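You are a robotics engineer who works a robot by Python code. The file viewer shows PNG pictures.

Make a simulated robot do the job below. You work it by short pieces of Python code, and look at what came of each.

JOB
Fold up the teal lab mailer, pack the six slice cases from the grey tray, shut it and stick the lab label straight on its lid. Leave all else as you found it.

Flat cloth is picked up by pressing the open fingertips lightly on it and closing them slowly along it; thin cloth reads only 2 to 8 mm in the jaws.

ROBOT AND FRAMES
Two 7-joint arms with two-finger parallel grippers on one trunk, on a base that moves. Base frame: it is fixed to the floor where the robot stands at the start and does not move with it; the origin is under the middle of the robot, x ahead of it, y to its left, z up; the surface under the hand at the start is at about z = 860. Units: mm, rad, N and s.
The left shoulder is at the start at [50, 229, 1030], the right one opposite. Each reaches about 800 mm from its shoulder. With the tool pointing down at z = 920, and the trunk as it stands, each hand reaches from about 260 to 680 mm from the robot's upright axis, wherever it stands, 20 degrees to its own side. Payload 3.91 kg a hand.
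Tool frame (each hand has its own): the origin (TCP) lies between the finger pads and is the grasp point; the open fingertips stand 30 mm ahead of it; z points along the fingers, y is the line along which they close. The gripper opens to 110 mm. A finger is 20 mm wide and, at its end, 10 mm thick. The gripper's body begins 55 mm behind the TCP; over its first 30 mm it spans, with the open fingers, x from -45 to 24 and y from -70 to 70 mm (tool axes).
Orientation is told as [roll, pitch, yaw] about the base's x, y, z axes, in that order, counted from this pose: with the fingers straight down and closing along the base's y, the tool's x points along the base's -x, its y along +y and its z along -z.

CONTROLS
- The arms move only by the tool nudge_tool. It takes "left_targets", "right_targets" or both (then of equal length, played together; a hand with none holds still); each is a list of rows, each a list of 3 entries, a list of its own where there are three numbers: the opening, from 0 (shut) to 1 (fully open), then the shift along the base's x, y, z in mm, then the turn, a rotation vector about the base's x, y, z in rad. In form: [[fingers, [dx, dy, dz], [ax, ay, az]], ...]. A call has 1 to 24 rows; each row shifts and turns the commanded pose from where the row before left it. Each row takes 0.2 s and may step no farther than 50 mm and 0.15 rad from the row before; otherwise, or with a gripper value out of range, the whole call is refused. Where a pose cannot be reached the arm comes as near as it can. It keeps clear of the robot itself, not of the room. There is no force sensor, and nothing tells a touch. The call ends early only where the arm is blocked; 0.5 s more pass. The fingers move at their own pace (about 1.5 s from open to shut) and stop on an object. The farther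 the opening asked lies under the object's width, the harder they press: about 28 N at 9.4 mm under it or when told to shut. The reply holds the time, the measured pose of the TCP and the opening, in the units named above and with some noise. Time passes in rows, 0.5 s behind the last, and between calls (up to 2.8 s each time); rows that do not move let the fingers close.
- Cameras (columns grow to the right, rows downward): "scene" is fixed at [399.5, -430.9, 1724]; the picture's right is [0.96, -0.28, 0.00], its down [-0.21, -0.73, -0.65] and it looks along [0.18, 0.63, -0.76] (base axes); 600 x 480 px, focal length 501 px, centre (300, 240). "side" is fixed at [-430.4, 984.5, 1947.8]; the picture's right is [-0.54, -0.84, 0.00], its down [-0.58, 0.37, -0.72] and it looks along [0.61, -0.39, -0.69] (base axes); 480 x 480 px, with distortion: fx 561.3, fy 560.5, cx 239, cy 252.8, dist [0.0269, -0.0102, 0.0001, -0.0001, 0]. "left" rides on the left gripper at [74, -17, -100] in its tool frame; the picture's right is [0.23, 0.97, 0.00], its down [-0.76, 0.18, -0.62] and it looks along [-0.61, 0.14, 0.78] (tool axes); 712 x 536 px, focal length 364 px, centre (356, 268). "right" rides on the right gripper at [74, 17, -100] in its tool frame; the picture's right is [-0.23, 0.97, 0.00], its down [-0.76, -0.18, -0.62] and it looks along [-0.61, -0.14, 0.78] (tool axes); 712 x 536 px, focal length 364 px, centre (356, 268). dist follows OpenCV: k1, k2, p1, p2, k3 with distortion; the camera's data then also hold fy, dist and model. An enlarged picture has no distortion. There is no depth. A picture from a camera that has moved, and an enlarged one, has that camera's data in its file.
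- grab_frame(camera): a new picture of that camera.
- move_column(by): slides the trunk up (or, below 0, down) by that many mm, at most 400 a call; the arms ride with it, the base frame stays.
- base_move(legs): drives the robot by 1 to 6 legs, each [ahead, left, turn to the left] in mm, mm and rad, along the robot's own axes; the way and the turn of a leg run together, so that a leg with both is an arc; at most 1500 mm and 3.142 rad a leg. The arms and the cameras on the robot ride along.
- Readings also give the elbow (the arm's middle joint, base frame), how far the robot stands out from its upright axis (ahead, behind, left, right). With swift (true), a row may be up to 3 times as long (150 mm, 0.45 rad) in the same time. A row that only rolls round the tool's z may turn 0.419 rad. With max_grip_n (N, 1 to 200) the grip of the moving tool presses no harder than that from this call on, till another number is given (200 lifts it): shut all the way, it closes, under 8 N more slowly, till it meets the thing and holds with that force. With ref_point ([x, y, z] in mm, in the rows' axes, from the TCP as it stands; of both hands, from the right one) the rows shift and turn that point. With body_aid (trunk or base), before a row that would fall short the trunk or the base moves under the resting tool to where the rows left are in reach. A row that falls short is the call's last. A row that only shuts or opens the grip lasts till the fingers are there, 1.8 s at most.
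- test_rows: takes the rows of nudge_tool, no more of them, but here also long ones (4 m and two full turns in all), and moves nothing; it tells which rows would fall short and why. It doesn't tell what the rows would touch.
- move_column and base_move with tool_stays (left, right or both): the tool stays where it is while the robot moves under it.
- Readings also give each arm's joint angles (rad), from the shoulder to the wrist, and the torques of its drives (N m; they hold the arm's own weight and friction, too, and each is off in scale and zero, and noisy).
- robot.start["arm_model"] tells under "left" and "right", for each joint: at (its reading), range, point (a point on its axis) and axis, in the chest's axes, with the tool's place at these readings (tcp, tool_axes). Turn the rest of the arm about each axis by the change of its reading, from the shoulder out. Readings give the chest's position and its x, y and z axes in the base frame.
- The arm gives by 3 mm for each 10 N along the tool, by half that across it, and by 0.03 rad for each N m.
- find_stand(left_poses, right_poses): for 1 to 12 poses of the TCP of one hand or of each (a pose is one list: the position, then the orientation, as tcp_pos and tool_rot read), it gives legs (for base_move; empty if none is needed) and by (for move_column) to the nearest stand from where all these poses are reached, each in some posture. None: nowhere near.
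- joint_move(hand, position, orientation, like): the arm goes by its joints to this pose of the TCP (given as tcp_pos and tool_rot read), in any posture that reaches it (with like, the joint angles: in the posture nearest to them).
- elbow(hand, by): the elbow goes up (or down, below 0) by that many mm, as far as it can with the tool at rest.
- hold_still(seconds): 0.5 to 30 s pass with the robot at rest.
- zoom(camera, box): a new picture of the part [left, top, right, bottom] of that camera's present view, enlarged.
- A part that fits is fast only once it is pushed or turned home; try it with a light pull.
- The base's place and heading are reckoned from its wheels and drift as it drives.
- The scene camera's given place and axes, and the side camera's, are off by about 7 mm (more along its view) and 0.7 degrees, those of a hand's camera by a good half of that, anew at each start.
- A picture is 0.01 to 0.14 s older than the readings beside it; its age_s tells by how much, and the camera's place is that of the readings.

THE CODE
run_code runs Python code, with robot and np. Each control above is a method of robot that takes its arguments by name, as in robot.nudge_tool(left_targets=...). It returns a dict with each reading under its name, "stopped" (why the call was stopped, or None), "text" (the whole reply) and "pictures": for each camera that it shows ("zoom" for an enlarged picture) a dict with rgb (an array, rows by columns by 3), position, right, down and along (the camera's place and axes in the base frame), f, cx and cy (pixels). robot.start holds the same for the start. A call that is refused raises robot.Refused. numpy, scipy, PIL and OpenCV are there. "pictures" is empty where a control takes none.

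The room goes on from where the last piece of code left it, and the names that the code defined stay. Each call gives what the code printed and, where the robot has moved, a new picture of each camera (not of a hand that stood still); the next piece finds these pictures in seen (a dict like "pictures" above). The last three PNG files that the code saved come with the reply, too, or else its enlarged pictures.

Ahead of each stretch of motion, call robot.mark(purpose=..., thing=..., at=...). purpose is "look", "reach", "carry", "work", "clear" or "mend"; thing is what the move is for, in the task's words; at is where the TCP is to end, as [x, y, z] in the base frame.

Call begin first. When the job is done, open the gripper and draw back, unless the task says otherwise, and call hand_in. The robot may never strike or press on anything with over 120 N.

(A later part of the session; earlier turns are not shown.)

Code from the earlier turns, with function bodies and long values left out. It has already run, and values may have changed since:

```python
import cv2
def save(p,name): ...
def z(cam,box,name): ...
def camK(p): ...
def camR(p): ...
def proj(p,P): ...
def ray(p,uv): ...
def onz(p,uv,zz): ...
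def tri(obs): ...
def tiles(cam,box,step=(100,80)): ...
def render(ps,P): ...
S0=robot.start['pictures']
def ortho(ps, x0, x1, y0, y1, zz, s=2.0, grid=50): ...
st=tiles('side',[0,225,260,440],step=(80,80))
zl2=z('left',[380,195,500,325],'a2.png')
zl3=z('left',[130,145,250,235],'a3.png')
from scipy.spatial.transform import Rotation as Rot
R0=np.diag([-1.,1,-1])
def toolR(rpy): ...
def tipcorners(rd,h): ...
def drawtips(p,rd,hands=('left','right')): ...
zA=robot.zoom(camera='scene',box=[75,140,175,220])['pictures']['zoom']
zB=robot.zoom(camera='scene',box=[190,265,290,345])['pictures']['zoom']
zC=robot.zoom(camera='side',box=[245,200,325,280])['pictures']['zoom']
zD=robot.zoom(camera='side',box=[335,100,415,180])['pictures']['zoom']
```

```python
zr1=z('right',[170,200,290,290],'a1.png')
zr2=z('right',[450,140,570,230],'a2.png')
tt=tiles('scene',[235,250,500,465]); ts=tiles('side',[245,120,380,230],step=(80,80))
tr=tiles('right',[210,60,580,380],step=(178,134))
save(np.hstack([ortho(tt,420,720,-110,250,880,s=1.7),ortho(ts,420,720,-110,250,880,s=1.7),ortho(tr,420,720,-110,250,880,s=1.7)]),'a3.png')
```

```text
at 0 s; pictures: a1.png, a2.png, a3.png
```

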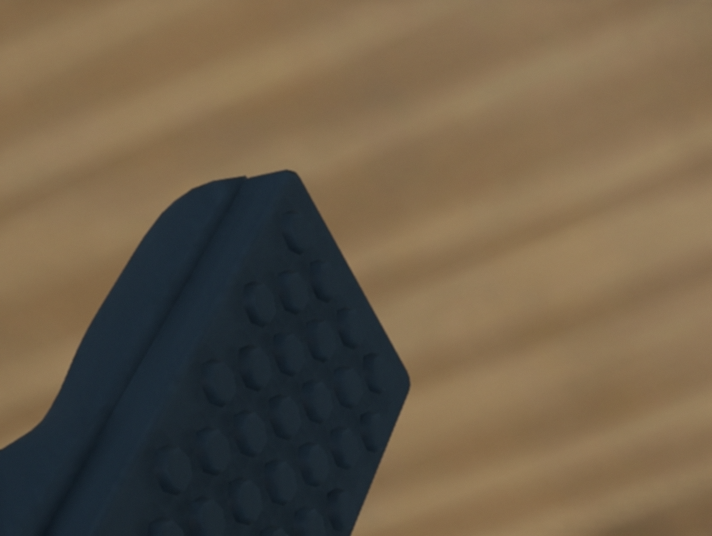

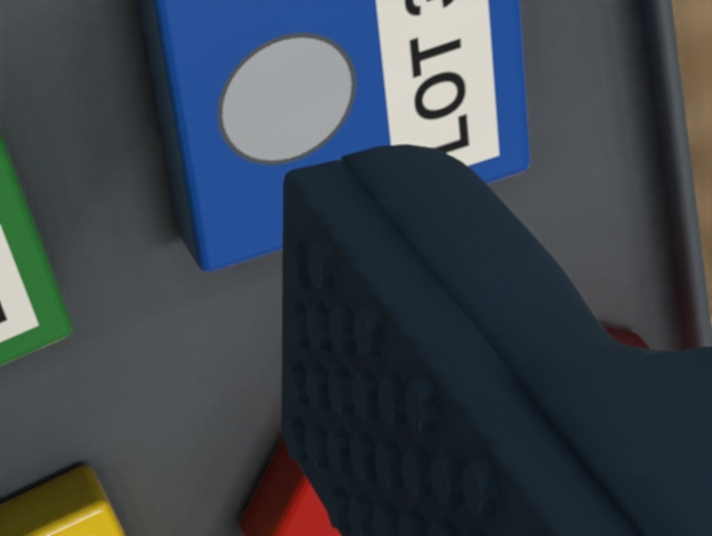

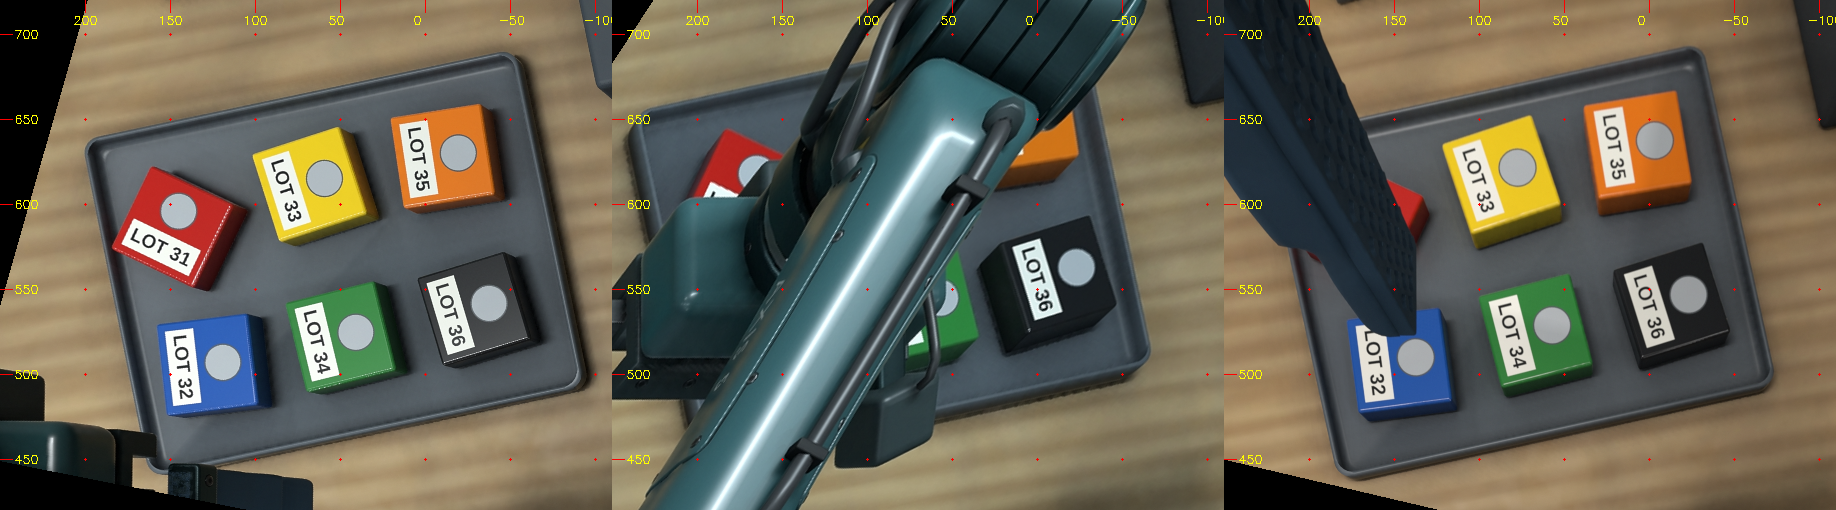

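```python
from scipy.optimize import least_squares
CAMS=['scene','side','left','right']
CAL={c:np.zeros(6) for c in CAMS}
def corr(p,cam,c=None):
    c=CAL[cam] if c is None else c
    R=camR(p); U,_,Vt=np.linalg.svd(R); R=U@Vt
    R2=Rot.from_rotvec(c[3:]).as_matrix()@R
    q=dict(p); q['position']=np.array(p['position'],float)+c[:3]@R; q['right'],q['down'],q['along']=R2
    return q
def o2uv(p,c,r,x1,y1,zz,s): return proj(p,[x1-r/s,y1-c/s,zz])[0]
OBS=[] # (cam, pic, uv, name or fixed point, sigma px)
B={'rollLf':dict(side=(72,760),scene=(159,781)),'rollLn':dict(side=(104,1044),scene=(182,1055)),
'slotLf':dict(side=(385,785),scene=(459,808),left=(362,798)),'slotLn':dict(side=(403,948),scene=(473,966)),
'slotRf':dict(side=(831,735),scene=(891,762)),'slotRn':dict(side=(849,897),scene=(906,920),left=(836,916)),
'flapL':dict(side=(219,341),scene=(310,378)),'flapR':dict(side=(894,263),scene=(963,309)),
'rollRf':dict(side=(1130,640),left=(1127,657)),'rollRn':dict(side=(1160,923),left=(1157,945)),
'earBL':dict(side=(214,626),scene=(299,651),left=(187,634)),'earBR':dict(side=(961,538),scene=(1024,575),left=(954,552)),
'earFR':dict(side=(1018,1058),scene=(1070,1077),left=(1012,1082))}
for n,d in B.items():
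    for c,(u,v) in d.items(): OBS.append((c,S0[c],o2uv(S0[c],u,v,830,1050,862,2),'B'+n,0.25 if c!='left' else 0.6))
Cc={'35':dict(scene=(458,153),right=(1654-1224,140)),'33':dict(scene=(324,178),right=(1517-1224,167)),
'36':dict(scene=(489,303),side=(1076-612,267),right=(1688-1224,294)),'34':dict(scene=(355.5,332),right=(1552-1224,325)),'32':dict(scene=(222.5,362),right=(1415-1224,357))}
for n,d in Cc.items():
    for c,(u,v) in d.items(): OBS.append((c,S0[c],o2uv(S0[c],u,v,720,250,880,1.7),'C'+n,0.25 if c!='right' else 0.5))
def tp(rd,h,v): return np.array(rd[h+'_tcp_pos'])+toolR(rd[h+'_tool_rot'])@np.array(v,float)
s0=robot.start
OBS+=[('scene',zA,(304,356),tp(s0,'left',(0,-63.5,28.5)),4),('scene',zB,(303,416),tp(s0,'right',(0,-63.5,28.5)),4),
('side',zC,(152,387),tp(s0,'left',(0,63.5,28.5)),4),('side',zD,(111,386),tp(s0,'right',(0,63.5,28.5)),4),('side',zD,(313.5,302.5),tp(s0,'right',(0,-55,30)),3)]
def camtp(p,h,v):
    # a point of the tool, placed by the picture's own stated camera pose (free of reading noise)
    return tp(s0,h,v)
OBS+=[('left',zl3,(469,120),tp(s0,'left',(10,-55,30)),8),('left',zl3,(473,404),tp(s0,'left',(-10,-55,30)),8),
('left',zl2,(588,135),tp(s0,'left',(10,55,30)),8),('left',zl2,(503,290),tp(s0,'left',(-10,55,30)),8),
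('right',zr1,(294,168),tp(s0,'right',(10,-55,30)),8),('right',zr1,(412,383),tp(s0,'right',(-10,-55,30)),8),
('right',zr2,(285,171),tp(s0,'right',(10,55,30)),8),('right',zr2,(281,440),tp(s0,'right',(-10,55,30)),8)]
def BA(OBS,zprior=(862,5)):
    names=sorted({o[3] for o in OBS if isinstance(o[3],str)})
    x0=np.concatenate([CAL[c] for c in CAMS]+[[862,880]]+[next(onz(corr(o[1],o[0]),o[2],870) for o in OBS if isinstance(o[3],str) and o[3]==n) for n in names])
    def f(x):
        cal={c:x[6*i:6*i+6] for i,c in enumerate(CAMS)}; pts={n:x[26+3*i:29+3*i] for i,n in enumerate(names)}
        res=[]
        for c,p,uv,n,sg in OBS:
            res+=list((proj(corr(p,c,cal[c]),pts[n] if isinstance(n,str) else n)[0]-uv)/sg)
        for c in CAMS:
            k=1 if c in('scene','side') else .6
            res+=list(cal[c][:3]/(np.array([4,4,7])*k))+list(cal[c][3:]/(0.008*k))
        for n in names:
            if n[0]=='B': res.append((pts[n][2]-x[24])/.5)
            if n[0]=='C': res.append((pts[n][2]-x[25])/.3)
        res.append((x[24]-zprior[0])/zprior[1])
        return np.array(res)
    s=least_squares(f,x0,x_scale='jac')
    x=s.x; cov=np.linalg.inv(s.jac.T@s.jac)
    for i,c in enumerate(CAMS): CAL[c]=x[6*i:6*i+6].copy(); print(c,CAL[c][:3].round(1),np.degrees(CAL[c][3:]).round(2))
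    print('z',x[24:26].round(1),np.sqrt(np.diag(cov)[24:26]).round(1),'cost',s.cost,len(s.fun))
    return {n:x[26+3*i:29+3*i] for i,n in enumerate(names)},s
PT,sol=BA(OBS)
for n in PT: print(n,PT[n].round(1))
print(sol.fun[:2*len(OBS)].reshape(-1,2).round(1).tolist())
for h in('left','right'):
    R=toolR(s0[h+'_tool_rot']); print(h,(S0[h]['position']-np.array(s0[h+'_tcp_pos']))@R, (camR(S0[h])@R).round(3))
```

```text
scene [-5.  -9.9 -7.1] [-0.42 -0.    0.47]
side [ 0.2  0.8 -1.1] [ 0.31 -0.39  0.04]
left [-0.2 -4.5  7.3] [-0.11 -0.16  0.15]
right [-0.  -2.5  1.6] [-0.01 -0.1  -0.18]
z [864.1 881.4] [1.3 1.6] cost 18.971768995329324 153
BearBL [500.3 938.2 864. ]
BearBR [541.7 567.3 864. ]
BearFR [285.7 539.2 863.9]
BflapL [640.3 935.1 864.1]
BflapR [677.4 600.2 864. ]
BrollLf [ 433.9 1008.9  864.2]
BrollLn [293.9 993.8 864.2]
BrollRf [491.3 483.8 864.1]
BrollRn [352.  468.8 864.1]
BslotLf [421.2 853.6 864.2]
BslotLn [340.5 845.1 864.3]
BslotRf [445.4 632.3 864.2]
BslotRn [365.2 623.7 864.3]
C32 [507.5 137.8 881.5]
C33 [618.   78.2 881.4]
C34 [525.9  58.1 881.5]
C35 [633.4  -1.8 881.4]
C36 [543.6 -21.4 881.4]
[[0.1, 0.2], [0.2, -0.1], [-0.2, -0.1], [-0.1, 0.5], [0.1, -0.0], [0.6, 0.4], [0.6, -0.2], [-0.1, 0.2], [0.2, 0.3], [-0.4, -0.2], [-0.2, 0.5], [-0.4, 0.1], [-0.1, 0.2], [-0.3, -0.3], [0.1, -0.0], [-0.0, -0.2], [0.5, 0.2], [0.2, -0.7], [0.0, 0.4], [-0.2, 0.3], [-0.1, -0.1], [0.0, -0.1], [-0.1, -0.4], [-0.3, 0.0], [0.0, -0.1], [0.6, 0.5], [0.2, -1.1], [-0.5, 0.1], [0.2, -0.4], [-0.4, 0.1], [0.3, 0.3], [-0.2, -0.3], [-0.4, 0.2], [-0.1, 0.1], [0.1, 0.1], [-0.3, -0.0], [-0.7, -0.4], [-0.4, -0.1], [0.1, 0.5], [0.5, -0.1], [0.1, 0.4], [0.3, -0.0], [-1.0, -1.3], [0.5, -0.8], [0.1, 0.3], [0.6, -0.6], [0.5, 0.3], [0.3, -0.2], [0.3, 0.2], [-0.3, -0.6], [-0.8, 0.0], [0.0, -0.7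], [0.6, 0.4], [-0.4, -0.4], [-0.2, 0.5]]
left [  73.          -16.39829177 -101.71644915] [[ 0.227  0.974  0.002]
 [-0.762  0.179 -0.623]
 [-0.607  0.14   0.782]]
right [ 73.73211595  16.3527671  -99.22631751] [[-0.226  0.974 -0.001]
 [-0.762 -0.177 -0.623]
 [-0.607 -0.14   0.782]]
at 0 s; pictures: none, as the robot has not moved
```

```python
ctr=np.mean([PT[k] for k in('BslotLf','BslotLn','BslotRf','BslotRn')],0)
d=(PT['BrollLf']+PT['BrollLn']-PT['BrollRf']-PT['BrollRn']); yaw0=np.arctan2(-d[0],d[1]); print(ctr,np.degrees(yaw0))
def Rz(a): return Rot.from_rotvec([0,0,a]).as_matrix()
def orthoF(ps,org,yaw,u0,u1,v0,v1,w=0,s=2.5,grid=20):
    W=int((v1-v0)*s); H=int((u1-u0)*s)
    vv,uu=np.meshgrid(v1-np.arange(W)/s,u1-np.arange(H)/s)
    P=np.dstack([uu,vv,np.full_like(uu,w)])@Rz(yaw).T+org
    im=render(ps,P).copy()
    for x in range(int(np.ceil(u0/grid)*grid),int(u1),grid):
        r=int(round((u1-x)*s)); cv2.putText(im,str(x),(2,r+4),0,.4,(255,255,0),1)
        for y in range(int(np.ceil(v0/grid)*grid),int(v1),grid):
            cv2.circle(im,(int(round((v1-y)*s)),r),1,(255,0,0),-1)
    for y in range(int(np.ceil(v0/grid)*grid),int(v1),grid):
        cv2.putText(im,str(y),(int((v1-y)*s)-12,12),0,.4,(255,255,0),1)
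    return im
im=orthoF([corr(p,'side') for p in st],ctr,yaw0,-200,380,-300,300,s=2.5); save(im,'a1.png')
```

```text
[393.09251762 738.68929984 864.22918409] 6.273820676023741
at 0 s; pictures: a1.png
```

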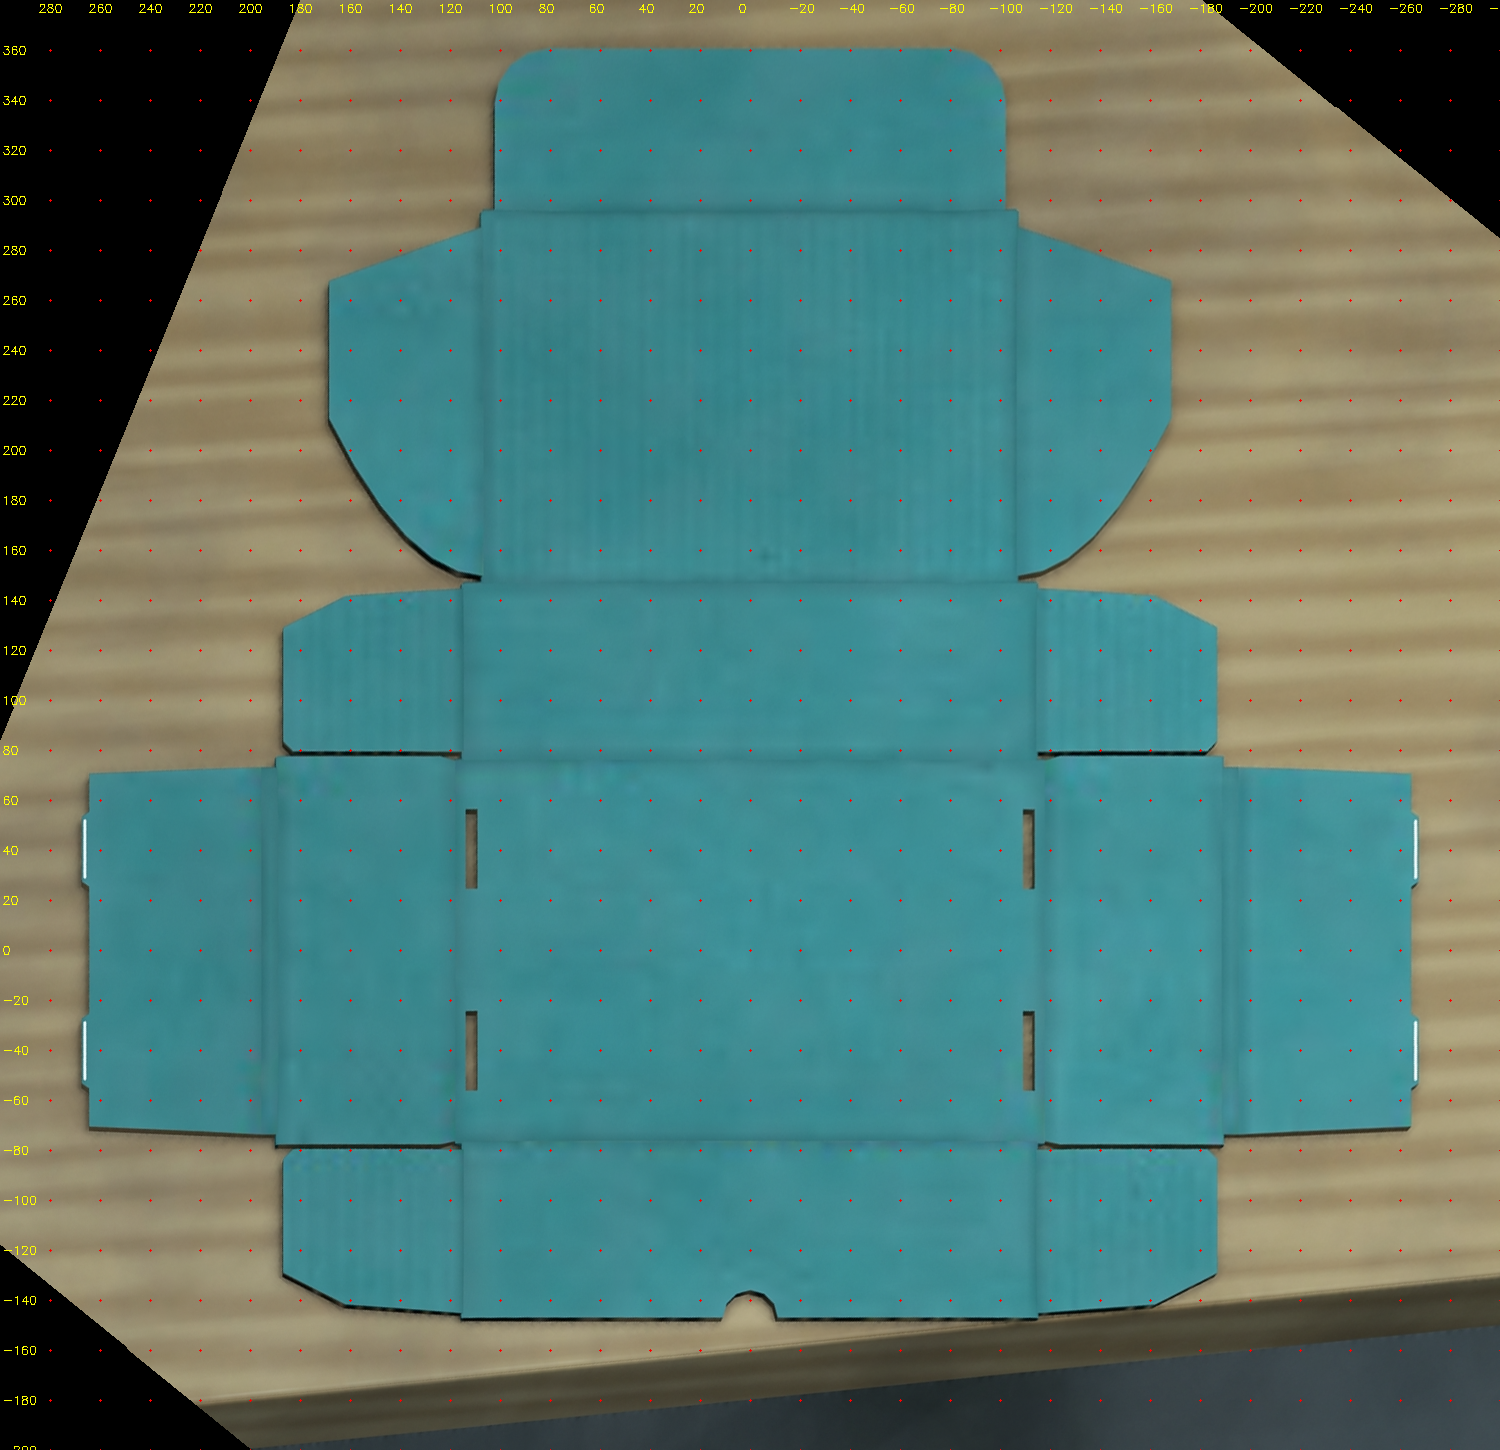

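```python
def b2w(u,v,w=0,org=None,yaw=None):
    return (ctr if org is None else org)+Rz(yaw0 if yaw is None else yaw)@np.array([u,v,w],float)
ZT=862.3
e1=b2w(200*-0.9,222); e2=b2w(-131,-300)
scC=corr(S0['scene'],'scene'); sdC=corr(S0['side'],'side')
E=[e1[:2],e2[:2],onz(scC,(275,478),ZT)[:2],onz(sdC,(447,168),ZT)[:2]]
print(np.round(E,1))
dE=e1-e2; tyaw=np.arctan2(-dE[0],dE[1]); print('table yaw',np.degrees(tyaw), 'box depth',(ctr-e1)@Rz(tyaw)[:,0], [(np.r_[e,0]-e1)@Rz(tyaw)[:,0] for e in E])
AM=robot.start['arm_model']
def fk(h,q):
    m=AM[h]; R=np.eye(3); t=np.zeros(3); pts=[]; axs=[]
    for i in range(7):
        p=R@np.array(m['point'][i])+t; a=R@np.array(m['axis'][i]); a/=np.linalg.norm(a); pts.append(p); axs.append(a)
        Q=Rot.from_rotvec(a*(q[i]-m['at'][i])).as_matrix(); R=Q@R; t=Q@(t-p)+p
    return R@np.array(m['tcp'])+t, R@np.array(m['tool_axes']).T, np.array(pts), np.array(axs)
def ik(h,p,R,q0,it=80):
    q=np.array(q0,float); lo,hi=np.array(AM[h]['range']).T; mid=(lo+hi)/2
    for k in range(it):
        P,Rr,pts,axs=fk(h,q); e=np.r_[(p-P)/300,Rot.from_matrix(R@Rr.T).as_rotvec()]
        J=np.vstack([np.cross(axs,P-pts).T/300,axs.T]); Ji=J.T@np.linalg.inv(J@J.T+1e-3*np.eye(6))
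        g=-((q-mid)/(hi-lo)*2)**5*0.1*(k<it-10)
        dq=Ji@e+(np.eye(7)-Ji@J)@g; dq*=min(1,.3/np.abs(dq).max()); q=np.clip(q+dq,lo+.02,hi-.02)
        if k>12 and np.linalg.norm(e)<1e-4 and np.abs(dq).max()<2e-3: break
    return q,np.linalg.norm(e[:3])*300,np.linalg.norm(e[3:]),pts
for h in('left','right'):
    P,Rr,pts,axs=fk(h,np.zeros(7)); print(h,P.round(),Rr.round(2),pts.round(),axs.round(2),sep='\n')
```

```text
[[ 189.9  939.7]
 [ 295.7  426.2]
 [ 426.  -183. ]
 [ 476.9 -424.8]]
table yaw 11.636446001265028 box depth 158.46429458749373 [np.float64(0.0), np.float64(8.826357541336048e-15), np.float64(4.778426224572169), np.float64(5.846382842302711)]
left
[  50.  229. -800.]
[[-1. -0. -0.]
 [-0.  1. -0.]
 [ 0. -0. -1.]]
[[  50.  165.    0.]
 [  50.  229.    0.]
 [  50.  229.  -93.]
 [  70.  229. -310.]
 [  50.  229. -406.]
 [  50.  229. -610.]
 [  50.  229. -665.]]
[[ 0. -1.  0.]
 [ 1.  0.  0.]
 [-0.  0.  1.]
 [-0. -1.  0.]
 [-0.  0.  1.]
 [-0. -1.  0.]
 [ 0.  0.  1.]]
right
[  50. -229. -800.]
[[-1. -0. -0.]
 [-0.  1. -0.]
 [ 0. -0. -1.]]
[[  50. -165.    0.]
 [  50. -229.    0.]
 [  50. -229.  -93.]
 [  70. -229. -310.]
 [  50. -229. -406.]
 [  50. -229. -610.]
 [  50. -229. -665.]]
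[[ 0. -1.  0.]
 [-1.  0.  0.]
 [-0. -0. -1.]
 [ 0. -1.  0.]
 [-0. -0. -1.]
 [-0. -1.  0.]
 [-0. -0. -1.]]
at 0 s; pictures: none, as the robot has not moved
```

```python
TX,TY=Rz(tyaw)[:,0],Rz(tyaw)[:,1]
T0=ctr-158.5*TX; T0[2]=0
def leg_to(rd,xy,hd):
    x,y,h=rd['robot x, y, heading']; dth=hd-h
    d=np.r_[np.array(xy)-[x,y],0]@Rz(h+dth/2)/np.sinc(dth/2/np.pi)
    return [float(d[0]),float(d[1]),float(dth)]
goal=T0-420*TX-40*TY
lg=leg_to({'robot x, y, heading':[0,0,0]},goal[:2],tyaw); print(goal,lg)
robot.mark(purpose='reach',thing='teal lab mailer',at=(goal+Rz(tyaw)@np.array([262,385,1095])).round().tolist())
rd=robot.base_move(legs=[lg]); print(rd['text'])
```

```text
[-165.44961625  582.8273908     0.        ] [-105.69606988599382, 597.6236112192609, 0.20309429595260298]
t: 5.7
left_tcp_pos: [14.6, 1011.1, 1094.1]
left_tool_rot: [-0.002, 0.0, 0.204]
left_opening: 110.1
left_joint angles: [0.424, 2.08, 0.171, 1.99, 2.29, -1.887, 0.471]
left_joint torques: [4.11, 10.27, 2.84, -1.62, -0.01, -0.07, 0.03]
left_elbow: [-259.1, 1070.5, 1176.0]
right_tcp_pos: [240.9, 681.5, 1131.9]
right_tool_rot: [0.0, 0.0, 0.204]
right_opening: 110.3
right_joint angles: [2.086, 0.082, -1.314, 1.185, -1.166, 2.011, -1.878]
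right_joint torques: [11.59, 2.35, 4.5, -2.23, 0.11, -0.08, 0.02]
right_elbow: [195.0, 418.1, 1184.1]
trunk travel left (down, up): [-250.0, 253.0]
robot x, y, heading: [-164.9, 579.5, 0.208]
stands out: [461.0, 295.0, 570.0, 303.0]
chest position: [-163.0, 582.3, 1029.5]
chest axes: [[0.9792, 0.2027, -0.0002], [-0.2027, 0.9792, 0.0004], [0.0003, -0.0004, 1.0]]
at 6 s; pictures: scene, right, left, side
```

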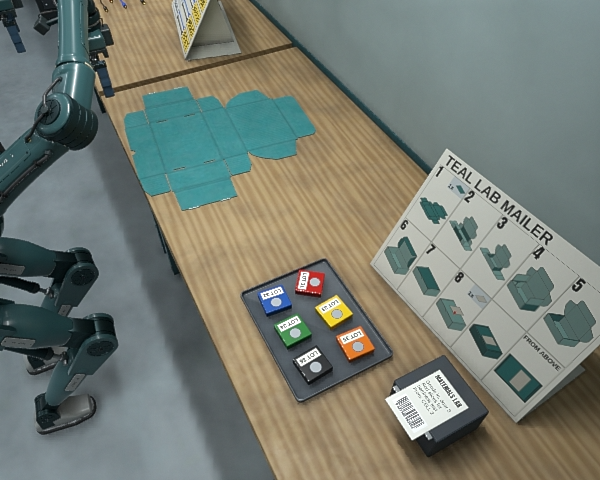

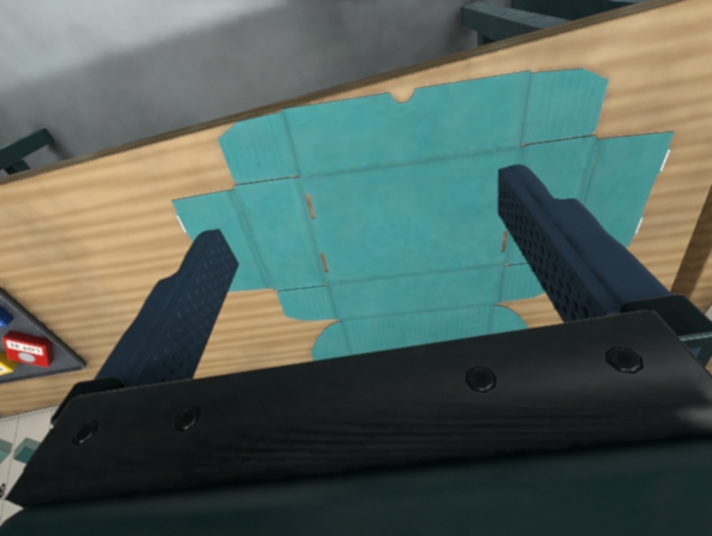

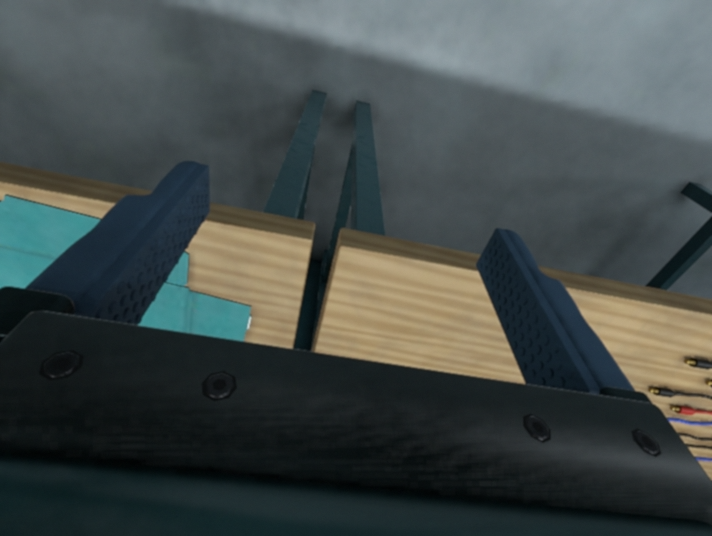

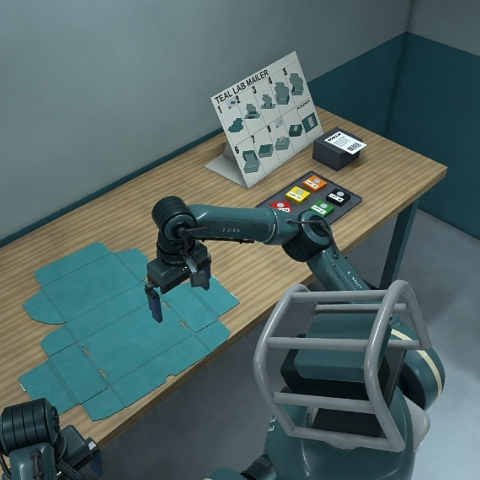

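```python
WO=goal.copy(); WR=Rz(tyaw)      # work frame: x into the table (edge at 420), y along it
def w2b(p): return np.asarray(p,float)@WR.T+WO
def b2wk(p): return (np.asarray(p,float)-WO)@WR
def rot(ax,deg): 
    a={'x':[1,0,0],'y':[0,1,0],'z':[0,0,1]}[ax] if isinstance(ax,str) else np.array(ax,float)/np.linalg.norm(ax)
    return Rot.from_rotvec(np.radians(deg)*np.array(a,float)).as_matrix()
def mir(P): return [(u,-v) for u,v in P]
def symm(P): return P+mir(P)[::-1]
earF=[(-79,115),(-79,183),(-83,187),(-130,187),(-142,162),(-145,115)]
earB=[(-u,v) for u,v in earF]
flap=[(149,107),(151,118),(157,130),(167,141),(188,156),(212,168),(268,168),(289,107)]
outer=[(-78,117),(-78,189),(78,189),(78,117)]; brid=[(-74,189),(-74,195),(74,195),(74,189)]
inner=[(-74,195),(-71,264),(-55,264),(-53,267),(-27,267),(-25,264),(25,264),(27,267),(53,267),(55,264),(71,264),(74,195)]
# name: parent, polygon, hinge point, hinge axis (positive = folding up)
PAN={'base':(None,symm([(-76,117),(76,117)]),None,None),
'front':('base',symm([(-76,115),(-147,115),(-147,11),(-140,8),(-137,0.1)]),(-76,0),(0,1,0)),
'back':('base',symm([(76,115),(147,115)]),(76,0),(0,-1,0)),
'lid':('back',symm([(147,107),(296,107)]),(147,0),(0,-1,0)),
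'tuck':('lid',symm([(296,102),(340,102),(355,96),(361,80)]),(296,0),(0,-1,0))}
for s_,sg in(('L',1),('R',-1)):
    m=(lambda P:P) if sg>0 else mir
    PAN['earF'+s_]=('front',m(earF),(0,115*sg),(sg,0,0)); PAN['earB'+s_]=('back',m(earB),(0,115*sg),(sg,0,0))
    PAN['flap'+s_]=('lid',m(flap),(0,107*sg),(sg,0,0))
    PAN['out'+s_]=('base',m(outer),(0,117*sg),(sg,0,0)); PAN['br'+s_]=('out'+s_,m(brid),(0,189*sg),(sg,0,0)); PAN['in'+s_]=('br'+s_,m(inner),(0,195*sg),(sg,0,0))
ZB=864.0
def boxT(S):
    T={}
    for n,(par,poly,hp,ax) in PAN.items():
        if par is None: T[n]=(rot('z',S['yaw'])@rot('y',S.get('pitch',0))@rot('x',S.get('roll',0)),np.array([S['x'],S['y'],S.get('z',ZB)]))
        else:
            R,t=T[par]; Q=rot(ax,S.get(n,0)); hp=np.array([*hp,0.]); T[n]=(R@Q,R@(hp-Q@hp)+t)
    return T
def bpt(S,n,u,v,w=0):
    R,t=boxT(S)[n]; return R@np.array([u,v,w],float)+t
def boxpolys(S):
    T=boxT(S); out={n:np.c_[np.array(PAN[n][1],float),np.zeros(len(PAN[n][1]))]@T[n][0].T+T[n][1] for n in PAN}
    for i,(a,b) in enumerate([(1,1),(1,-1),(-1,1),(-1,-1)]):
        out['slot%d'%i]=np.array([[a*25,b*109,0],[a*56,b*109,0],[a*56,b*113.5,0],[a*25,b*113.5,0]])@T['base'][0].T+T['base'][1]
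    return out
def overlay(p,cam,S,k=1,col=(255,0,0),only=None):
    q=corr(p,cam); im=cv2.resize(p['rgb'],None,fx=k,fy=k,interpolation=cv2.INTER_CUBIC)
    for n,P in boxpolys(S).items():
        if only and n not in only: continue
        Pb=w2b(P)
        for a,b in zip(Pb,np.roll(Pb,-1,0)):
            L=a+np.linspace(0,1,8)[:,None]*(b-a); ok=(L-q['position'])@q['along']>20
            if ok.sum()<2: continue
            uv=(proj(q,L[ok])+.0)*k-.5
            cv2.polylines(im,[np.round(uv*8).astype(np.int32)],False,col,1,cv2.LINE_AA,3)
    return im
c_=b2wk(ctr); BX=dict(x=c_[0],y=c_[1],yaw=np.degrees(yaw0-tyaw)); print(BX)
pr=robot.zoom(camera='right',box=[160,0,712,415])['pictures']['zoom']
save(overlay(pr,'right',BX,2),'a1.png'); save(overlay(seen['left'],'left',BX,2),'a2.png')
```

```text
{'x': np.float64(578.5), 'y': np.float64(39.99999999999997), 'yaw': np.float64(-5.362625325241288)}
at 6 s; pictures: a1.png, a2.png
```

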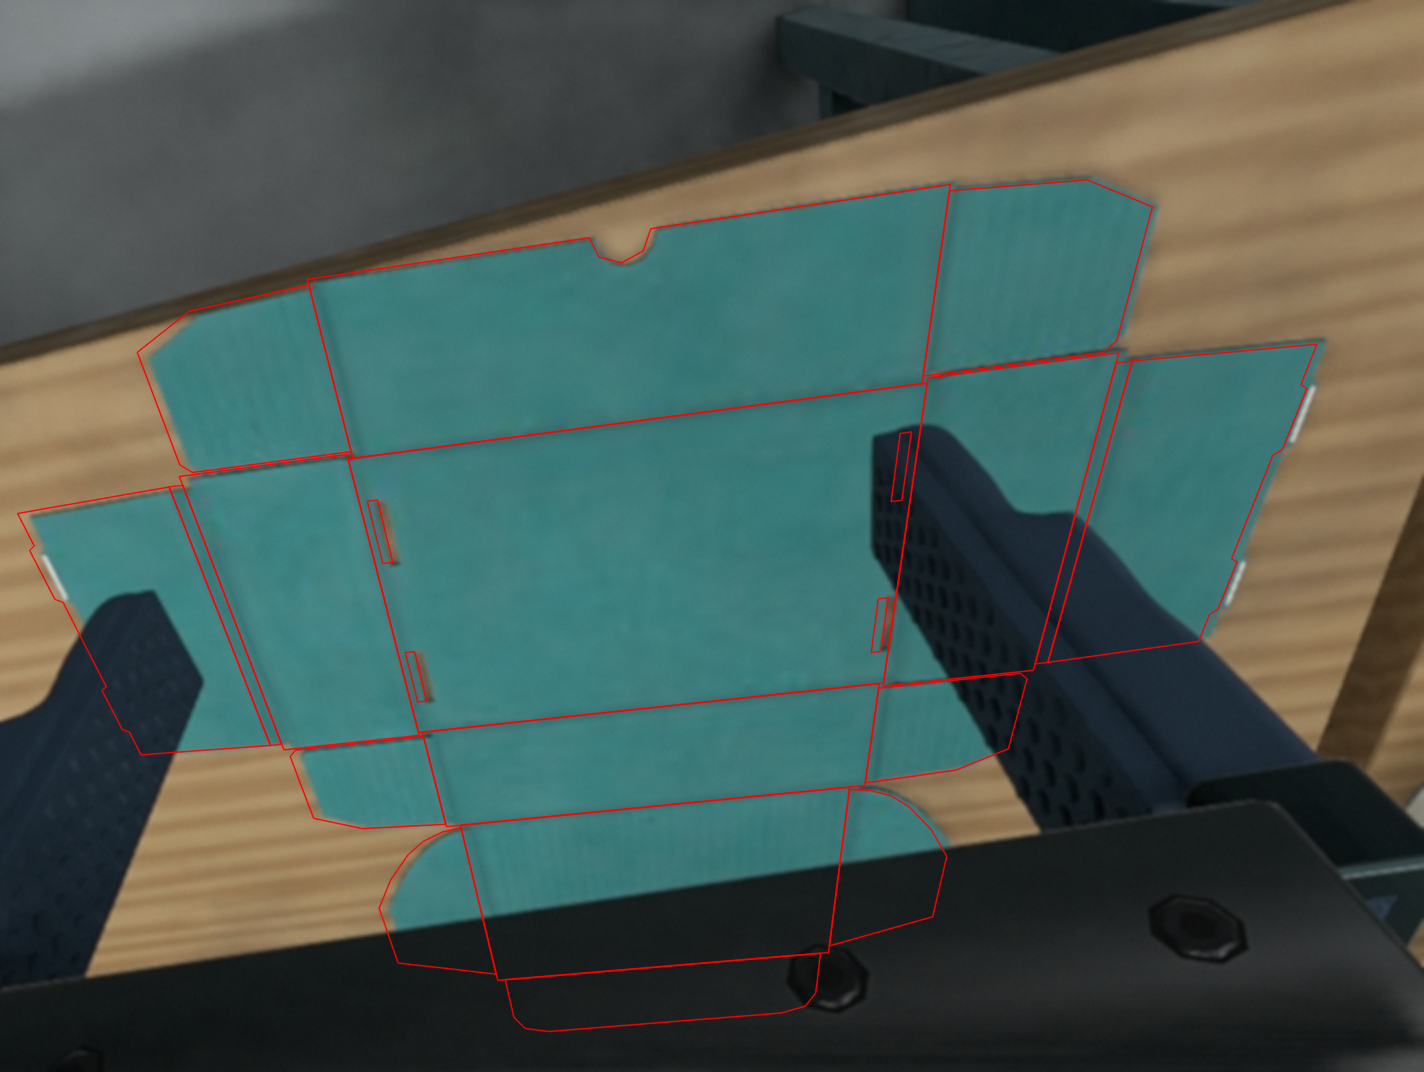

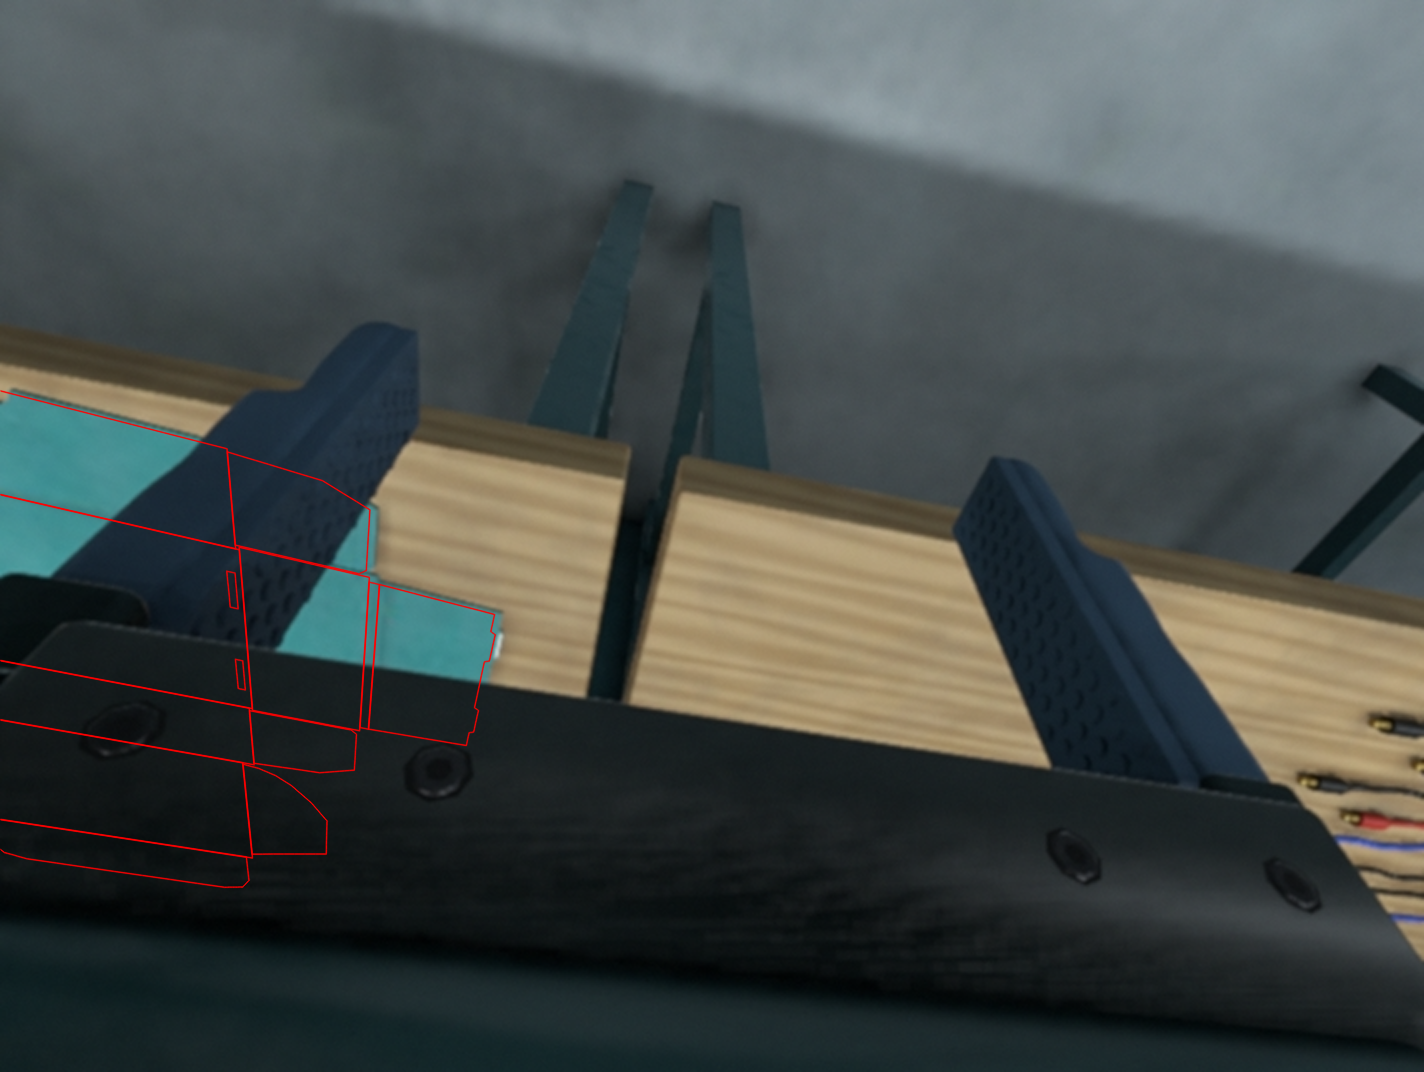

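```python
def fitbox(S,obs,free,verbose=True):
    # obs: (pic, cam, uv, panel, (u,v))
    def f(x):
        S2=dict(S); S2.update(zip(free,x)); r=[]
        for p,cam,uv,n,q in obs:
            c=corr(p,cam); P=w2b(bpt(S2,n,*q)); r+=list((proj(c,P)[0]-uv)*((P-c['position'])@c['along'])/c['f'])
        return np.array(r)
    s=least_squares(f,[S.get(k,ZB if k=='z' else 0) for k in free]); S2=dict(S); S2.update({k:round(float(v),2) for k,v in zip(free,s.x)})
    if verbose: print({k:S2[k] for k in free},'res mm',s.fun.round(1).tolist())
    return S2
ob=[(pr,'right',np.array(uv)/2,'base',q) for uv,q in[((31,517),(-71,-264)),((1326,339),(-71,264)),((148,357),(-130,-187)),((1158,206),(-130,187)),((387,533),(-40.5,-111.3)),((424,678),(40.5,-111.3)),((888,625),(40.5,111.3))]]
ob+=[(seen['left'],'left',np.array(uv)/2,'base',q) for uv,q in[((503,610),(-71,264)),((377,507),(-130,187))]]
fitbox(BX,ob,['x','y','yaw','z']); BX1=fitbox(BX,ob,['x','y','yaw'])
_corr0=corr
DR=dict(R=np.eye(3),t=np.zeros(3))
def setdrift(Sfixed,Srobot):
    R=rot('z',Srobot['yaw']-Sfixed['yaw']); a=w2b([Sfixed['x'],Sfixed['y'],0]); b=w2b([Srobot['x'],Srobot['y'],0])
    DR['t']=R@DR['t']+b-R@a; DR['R']=R@DR['R']
def corr(p,cam,c=None):
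    q=_corr0(p,cam,c)
    if cam in('scene','side'):
        q['position']=DR['R']@q['position']+DR['t']
        for k in('right','down','along'): q[k]=DR['R']@q[k]
    return q
setdrift(BX,BX1); BX=BX1
# ---- motion helpers (all in the work frame; a pose is (tip centre, R, opening mm))
def meas(rd,h):
    R=WR.T@toolR(rd[h+'_tool_rot']); return (b2wk(rd[h+'_tcp_pos'])+30*R[:,2],R,rd[h+'_opening'])
CMD={h:meas(rd,h) for h in('left','right')}
CMD={h:(c[0],c[1],110.) for h,c in CMD.items()}
def tcp(P): return P[0]-30*P[1][:,2]
def ang(Ra,Rb): return np.linalg.norm(Rot.from_matrix(Rb@Ra.T).as_rotvec())
def lerp(A,B,s):
    return (A[0]+(B[0]-A[0])*s,Rot.from_rotvec(s*Rot.from_matrix(B[1]@A[1].T).as_rotvec()).as_matrix()@A[1],A[2]+(B[2]-A[2])*s)
def PS(p,R,o): return (np.array(p,float),R,float(o))
def path(wps,step=42,da=0.135,n=None,rnd=0,ease=True):
    # rows through the waypoints (first = start), corners rounded by rnd mm
    W=[wps[0]]
    for i in range(1,len(wps)-1):
        A,Bq,C=wps[i-1],wps[i],wps[i+1]; r=rnd[i-1] if isinstance(rnd,(list,tuple)) else rnd
        if r>0:
            a=lerp(Bq,A,min(.5,r/max(1e-6,np.linalg.norm(A[0]-Bq[0])))); c=lerp(Bq,C,min(.5,r/max(1e-6,np.linalg.norm(C[0]-Bq[0]))))
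            W+=[lerp(lerp(a,Bq,s),lerp(Bq,c,s),s) for s in np.linspace(0,1,7)]
        else: W.append(Bq)
    W.append(wps[-1])
    L=np.r_[0,np.cumsum([max(np.linalg.norm(tcp(b)-tcp(a))/step,ang(a[1],b[1])/da,abs(a[2]-b[2])/25,1e-6) for a,b in zip(W,W[1:])])]
    if n is None: n=int(np.ceil(L[-1]-1e-3))+(1 if ease and L[-1]>2 else 0)
    n=max(n,1)
    wt=np.ones(n)
    if ease and n>3: wt[0]=wt[-1]=.5
    out=[]
    for s in np.cumsum(wt)/wt.sum()*L[-1]:
        i=min(np.searchsorted(L,s,side='right')-1,len(W)-2); out.append(lerp(W[i],W[i+1],min(1,(s-L[i])/(L[i+1]-L[i]))))
    return out
def torows(h,ps,start=None):
    A=CMD[h] if start is None else start; out=[]
    for P in ps:
        out.append([float(np.clip(P[2]/110,0,1)),(WR@(tcp(P)-tcp(A))).tolist(),(WR@Rot.from_matrix(P[1]@A[1].T).as_rotvec()).tolist()]); A=P
    return out
def pad(L,Rr):
    n=max(len(L or []),len(Rr or []))
    return [(x+[x[-1]]*(n-len(x)) if x else None) for x in(L,Rr)]
def show(r):
    for h in('left','right'):
        m=meas(r,h); print(h,'tip',m[0].round(1),'err',(m[0]-CMD[h][0]).round(1),'rot err',np.degrees(Rot.from_matrix(m[1]@CMD[h][1].T).as_rotvec()).round(1),'open',m[2],'elbow',b2wk(r[h+'_elbow']).round(),'q',np.round(r[h+'_joint angles'],2).tolist())
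    print('t',r['t'],'chest',b2wk(r['chest position']).round(1),'stopped',r['stopped'])
def go(L=None,R=None,**kw):
    global rd
    L,R=pad(L,R); n=len(L or R); k=int(np.ceil(n/24)); cuts=np.linspace(0,n,k+1).round().astype(int)
    for a,b in zip(cuts,cuts[1:]):
        args={h+'_targets':torows(h,x[a:b]) for h,x in(('left',L),('right',R)) if x}
        rd=robot.nudge_tool(**args,**kw)
        for h,x in(('left',L),('right',R)):
            if x: CMD[h]=x[b-1]
        if rd['stopped']: print('STOPPED',rd['text']); show(rd); raise RuntimeError('stopped')
    show(rd); return rd
def test(L=None,R=None):
    L,R=pad(L,R); n=len(L or R); idx=np.unique(np.linspace(0,n-1,min(n,24)).round().astype(int))
    r=robot.test_rows(**{h+'_targets':torows(h,[x[i] for i in idx]) for h,x in(('left',L),('right',R)) if x}); print(n,'rows:',r['text']); return r
def at(P): return w2b(tcp(P)).round().tolist()
# ---- clearance between a hand and the panels
def parts(h,o):
    y=o/2; cy=-17 if h=='left' else 17; P={}
    for s,nm in((1,'+'),(-1,'-')):
        P['tip'+nm]=((0,s*(y+5),17),(10,5,13)); P['fing'+nm]=((0,s*(y+7.5),-18),(11,7.5,22)); P['blk'+nm]=((0,s*(y+8),-47),(13,10,8))
    P['body']=((-10.5,0,-70),(34.5,70,15)); P['motor']=((-8,0,-102),(38,52,17)); P['wrist']=((0,0,-175),(48,50,60)); P['cam']=((74,cy,-108),(19,19,20)); P['arm']=((50,cy/2,-130),(15,12,12))
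    return P
from matplotlib.path import Path as MP
_samp={}
for n,(par,poly,hp,ax) in PAN.items():
    A=np.array(poly,float); g=np.mgrid[A[:,0].min():A[:,0].max():5,A[:,1].min():A[:,1].max():5].reshape(2,-1).T
    e=np.vstack([a+np.linspace(0,1,int(np.linalg.norm(b-a)/2)+2)[:,None]*(b-a) for a,b in zip(A,np.roll(A,-1,0))])
    g=np.vstack([g[MP(A).contains_points(g)],e]); _samp[n]=np.c_[g,np.zeros(len(g))]
def clear(h,P,S,lim=8,skip=()):
    T=boxT(S); out={}; o=tcp(P)
    for n in PAN:
        if n in skip: continue
        X=(_samp[n]@T[n][0].T+T[n][1]-o)@P[1]
        for nm,(c,hs) in parts(h,P[2]).items():
            q=np.abs(X-c)-hs; d=(np.linalg.norm(q.clip(0),axis=1)+q.max(1).clip(None,0)).min()
            if d<lim: out[n+':'+nm]=round(float(d),1)
    for nm,(c,hs) in parts(h,P[2]).items():
        C=(np.array(c)+np.array([[a,b,d] for a in(-1,0,1) for b in(-1,0,1) for d in(-1,0,1)])*hs)@P[1].T+o
        d=np.maximum(C[:,2]-ZT,np.maximum(420-C[:,0],ZT-35-C[:,2])).min()
        if d<lim: out['table:'+nm]=round(float(d),1)
    return out
DOWN=R0.copy()
pin=bpt(BX,'base',0,30); RL=rot('z',BX['yaw'])@DOWN
Lp=path([CMD['left'],PS(pin+[0,0,70],RL,80),PS(pin+[0,0,8],RL,80)],rnd=50)
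Rw=PS([335,-110,960],rot('y',-30)@DOWN,0)
Rp=path([CMD['right'],Rw],n=len(Lp))
test(Lp,Rp); print(pin)
```

```text
{'x': 580.0, 'y': 43.8, 'yaw': -4.87, 'z': 862.0} res mm [-0.3, 0.1, -0.9, -0.2, 0.2, -0.1, 0.0, -1.1, 1.2, 0.2, 0.8, -0.4, -0.2, -1.1, -1.3, 1.4, -0.3, 0.7]
{'x': 579.25, 'y': 43.81, 'yaw': -4.87} res mm [-1.5, 0.5, 0.7, -0.3, -0.8, -0.2, 1.3, -1.4, 0.8, 0.5, 0.5, 0.3, 0.4, -0.6, -1.7, 2.2, -1.0, 1.3]
Traceback (most recent call last):
  File "code14", line 89, in <module>
    from matplotlib.path import Path as MP
ModuleNotFoundError: No module named 'matplotlib'
at 6 s; pictures: none, as the robot has not moved
```

```python
_samp={}
for n,(par,poly,hp,ax) in PAN.items():
    A=np.array(poly,float); g=np.mgrid[A[:,0].min():A[:,0].max():5,A[:,1].min():A[:,1].max():5].reshape(2,-1).T
    e=np.vstack([a+np.linspace(0,1,int(np.linalg.norm(b-a)/2)+2)[:,None]*(b-a) for a,b in zip(A,np.roll(A,-1,0))])
    g=np.vstack([g[[cv2.pointPolygonTest(A.astype(np.float32),(float(a),float(b)),False)>=0 for a,b in g]],e]); _samp[n]=np.c_[g,np.zeros(len(g))]
def clear(h,P,S,lim=8,skip=()):
    T=boxT(S); out={}; o=tcp(P)
    for n in PAN:
        if n in skip: continue
        X=(_samp[n]@T[n][0].T+T[n][1]-o)@P[1]
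        for nm,(c,hs) in parts(h,P[2]).items():
            q=np.abs(X-c)-hs; d=(np.linalg.norm(q.clip(0),axis=1)+q.max(1).clip(None,0)).min()
            if d<lim: out[n+':'+nm]=round(float(d),1)
    for nm,(c,hs) in parts(h,P[2]).items():
        C=(np.array(c)+np.array([[a,b,d] for a in(-1,0,1) for b in(-1,0,1) for d in(-1,0,1)])*hs)@P[1].T+o
        d=np.maximum(C[:,2]-ZT,np.maximum(420-C[:,0],ZT-35-C[:,2])).min()
        if d<lim: out['table:'+nm]=round(float(d),1)
    return out
def handgap(PL,PR):
    G=np.array([[a,b,d] for a in np.linspace(-1,1,5) for b in np.linspace(-1,1,7) for d in np.linspace(-1,1,5)]); best=(1e9,)
    for n1,(c1,h1) in parts('left',PL[2]).items():
        X=(((np.array(c1)+G*h1)@PL[1].T+tcp(PL))-tcp(PR))@PR[1]
        for n2,(c,hs) in parts('right',PR[2]).items():
            q=np.abs(X-c)-hs; d=(np.linalg.norm(q.clip(0),axis=1)+q.max(1).clip(None,0)).min(); best=min(best,(round(float(d),1),n1,n2))
    return best
DOWN=R0.copy()
pin=bpt(BX,'base',0,30); RL=rot('z',BX['yaw'])@DOWN
Lp=path([CMD['left'],PS(pin+[0,0,70],RL,80),PS(pin+[0,0,8],RL,80)],rnd=50)
Rw=PS([335,-110,960],rot('y',-30)@DOWN,0)
Rp=path([CMD['right'],Rw],n=len(Lp))
test(Lp,Rp); print(pin, (rot('y',-30)@DOWN)[:,2])
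# would the later poses be reached?
for P in [PS([385,-75,825],rot('y',-30)@DOWN,0),PS([395,-285,830],rot('y',-108)@DOWN,110)]:
    test(None,path([CMD['right'],Rw,P]))
test(path([CMD['left'],Lp[-1],PS([535,50,864],DOWN,80),PS([525,-90,864],rot('x',-20)@rot('z',-90)@DOWN,80)]))
print((rot('x',-20)@rot('z',-90)@DOWN).round(2))
```

```text
14 rows: left hand would fall short: row 10, 11, 12, 13 (row 10: joint 1, 2 at its end (1 is at the shoulder); short by 41.0 mm and 0.0 rad; another posture of the arm reaches the last pose; with body_aid the robot looks for a place from which the rows are in reach)
[581.79685679  73.70169651 864.        ] [ 0.5        0.        -0.8660254]
10 rows: every row is in reach
17 rows: right hand would fall short: row 7, 8, 9, 10, 11, 12, 13, 14, 15, 16, 17 (row 7: joint 4 at its end (1 is at the shoulder); short by 14.0 mm and 0.087 rad; another posture of the arm reaches the last pose; with body_aid the robot looks for a place from which the rows are in reach)
26 rows: left hand would fall short: row 9, 10, 11, 12, 13, 14, 15, 16, 17, 18, 19, 20, 21, 22, 23, 24 (row 9: joint 1, 2 at its end (1 is at the shoulder); short by 37.0 mm and 0.0 rad; another posture of the arm reaches the last pose; with body_aid the robot looks for a place from which the rows are in reach)
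[[-0.    1.    0.  ]
 [ 0.94  0.   -0.34]
 [-0.34 -0.   -0.94]]
at 6 s; pictures: scene, side
```

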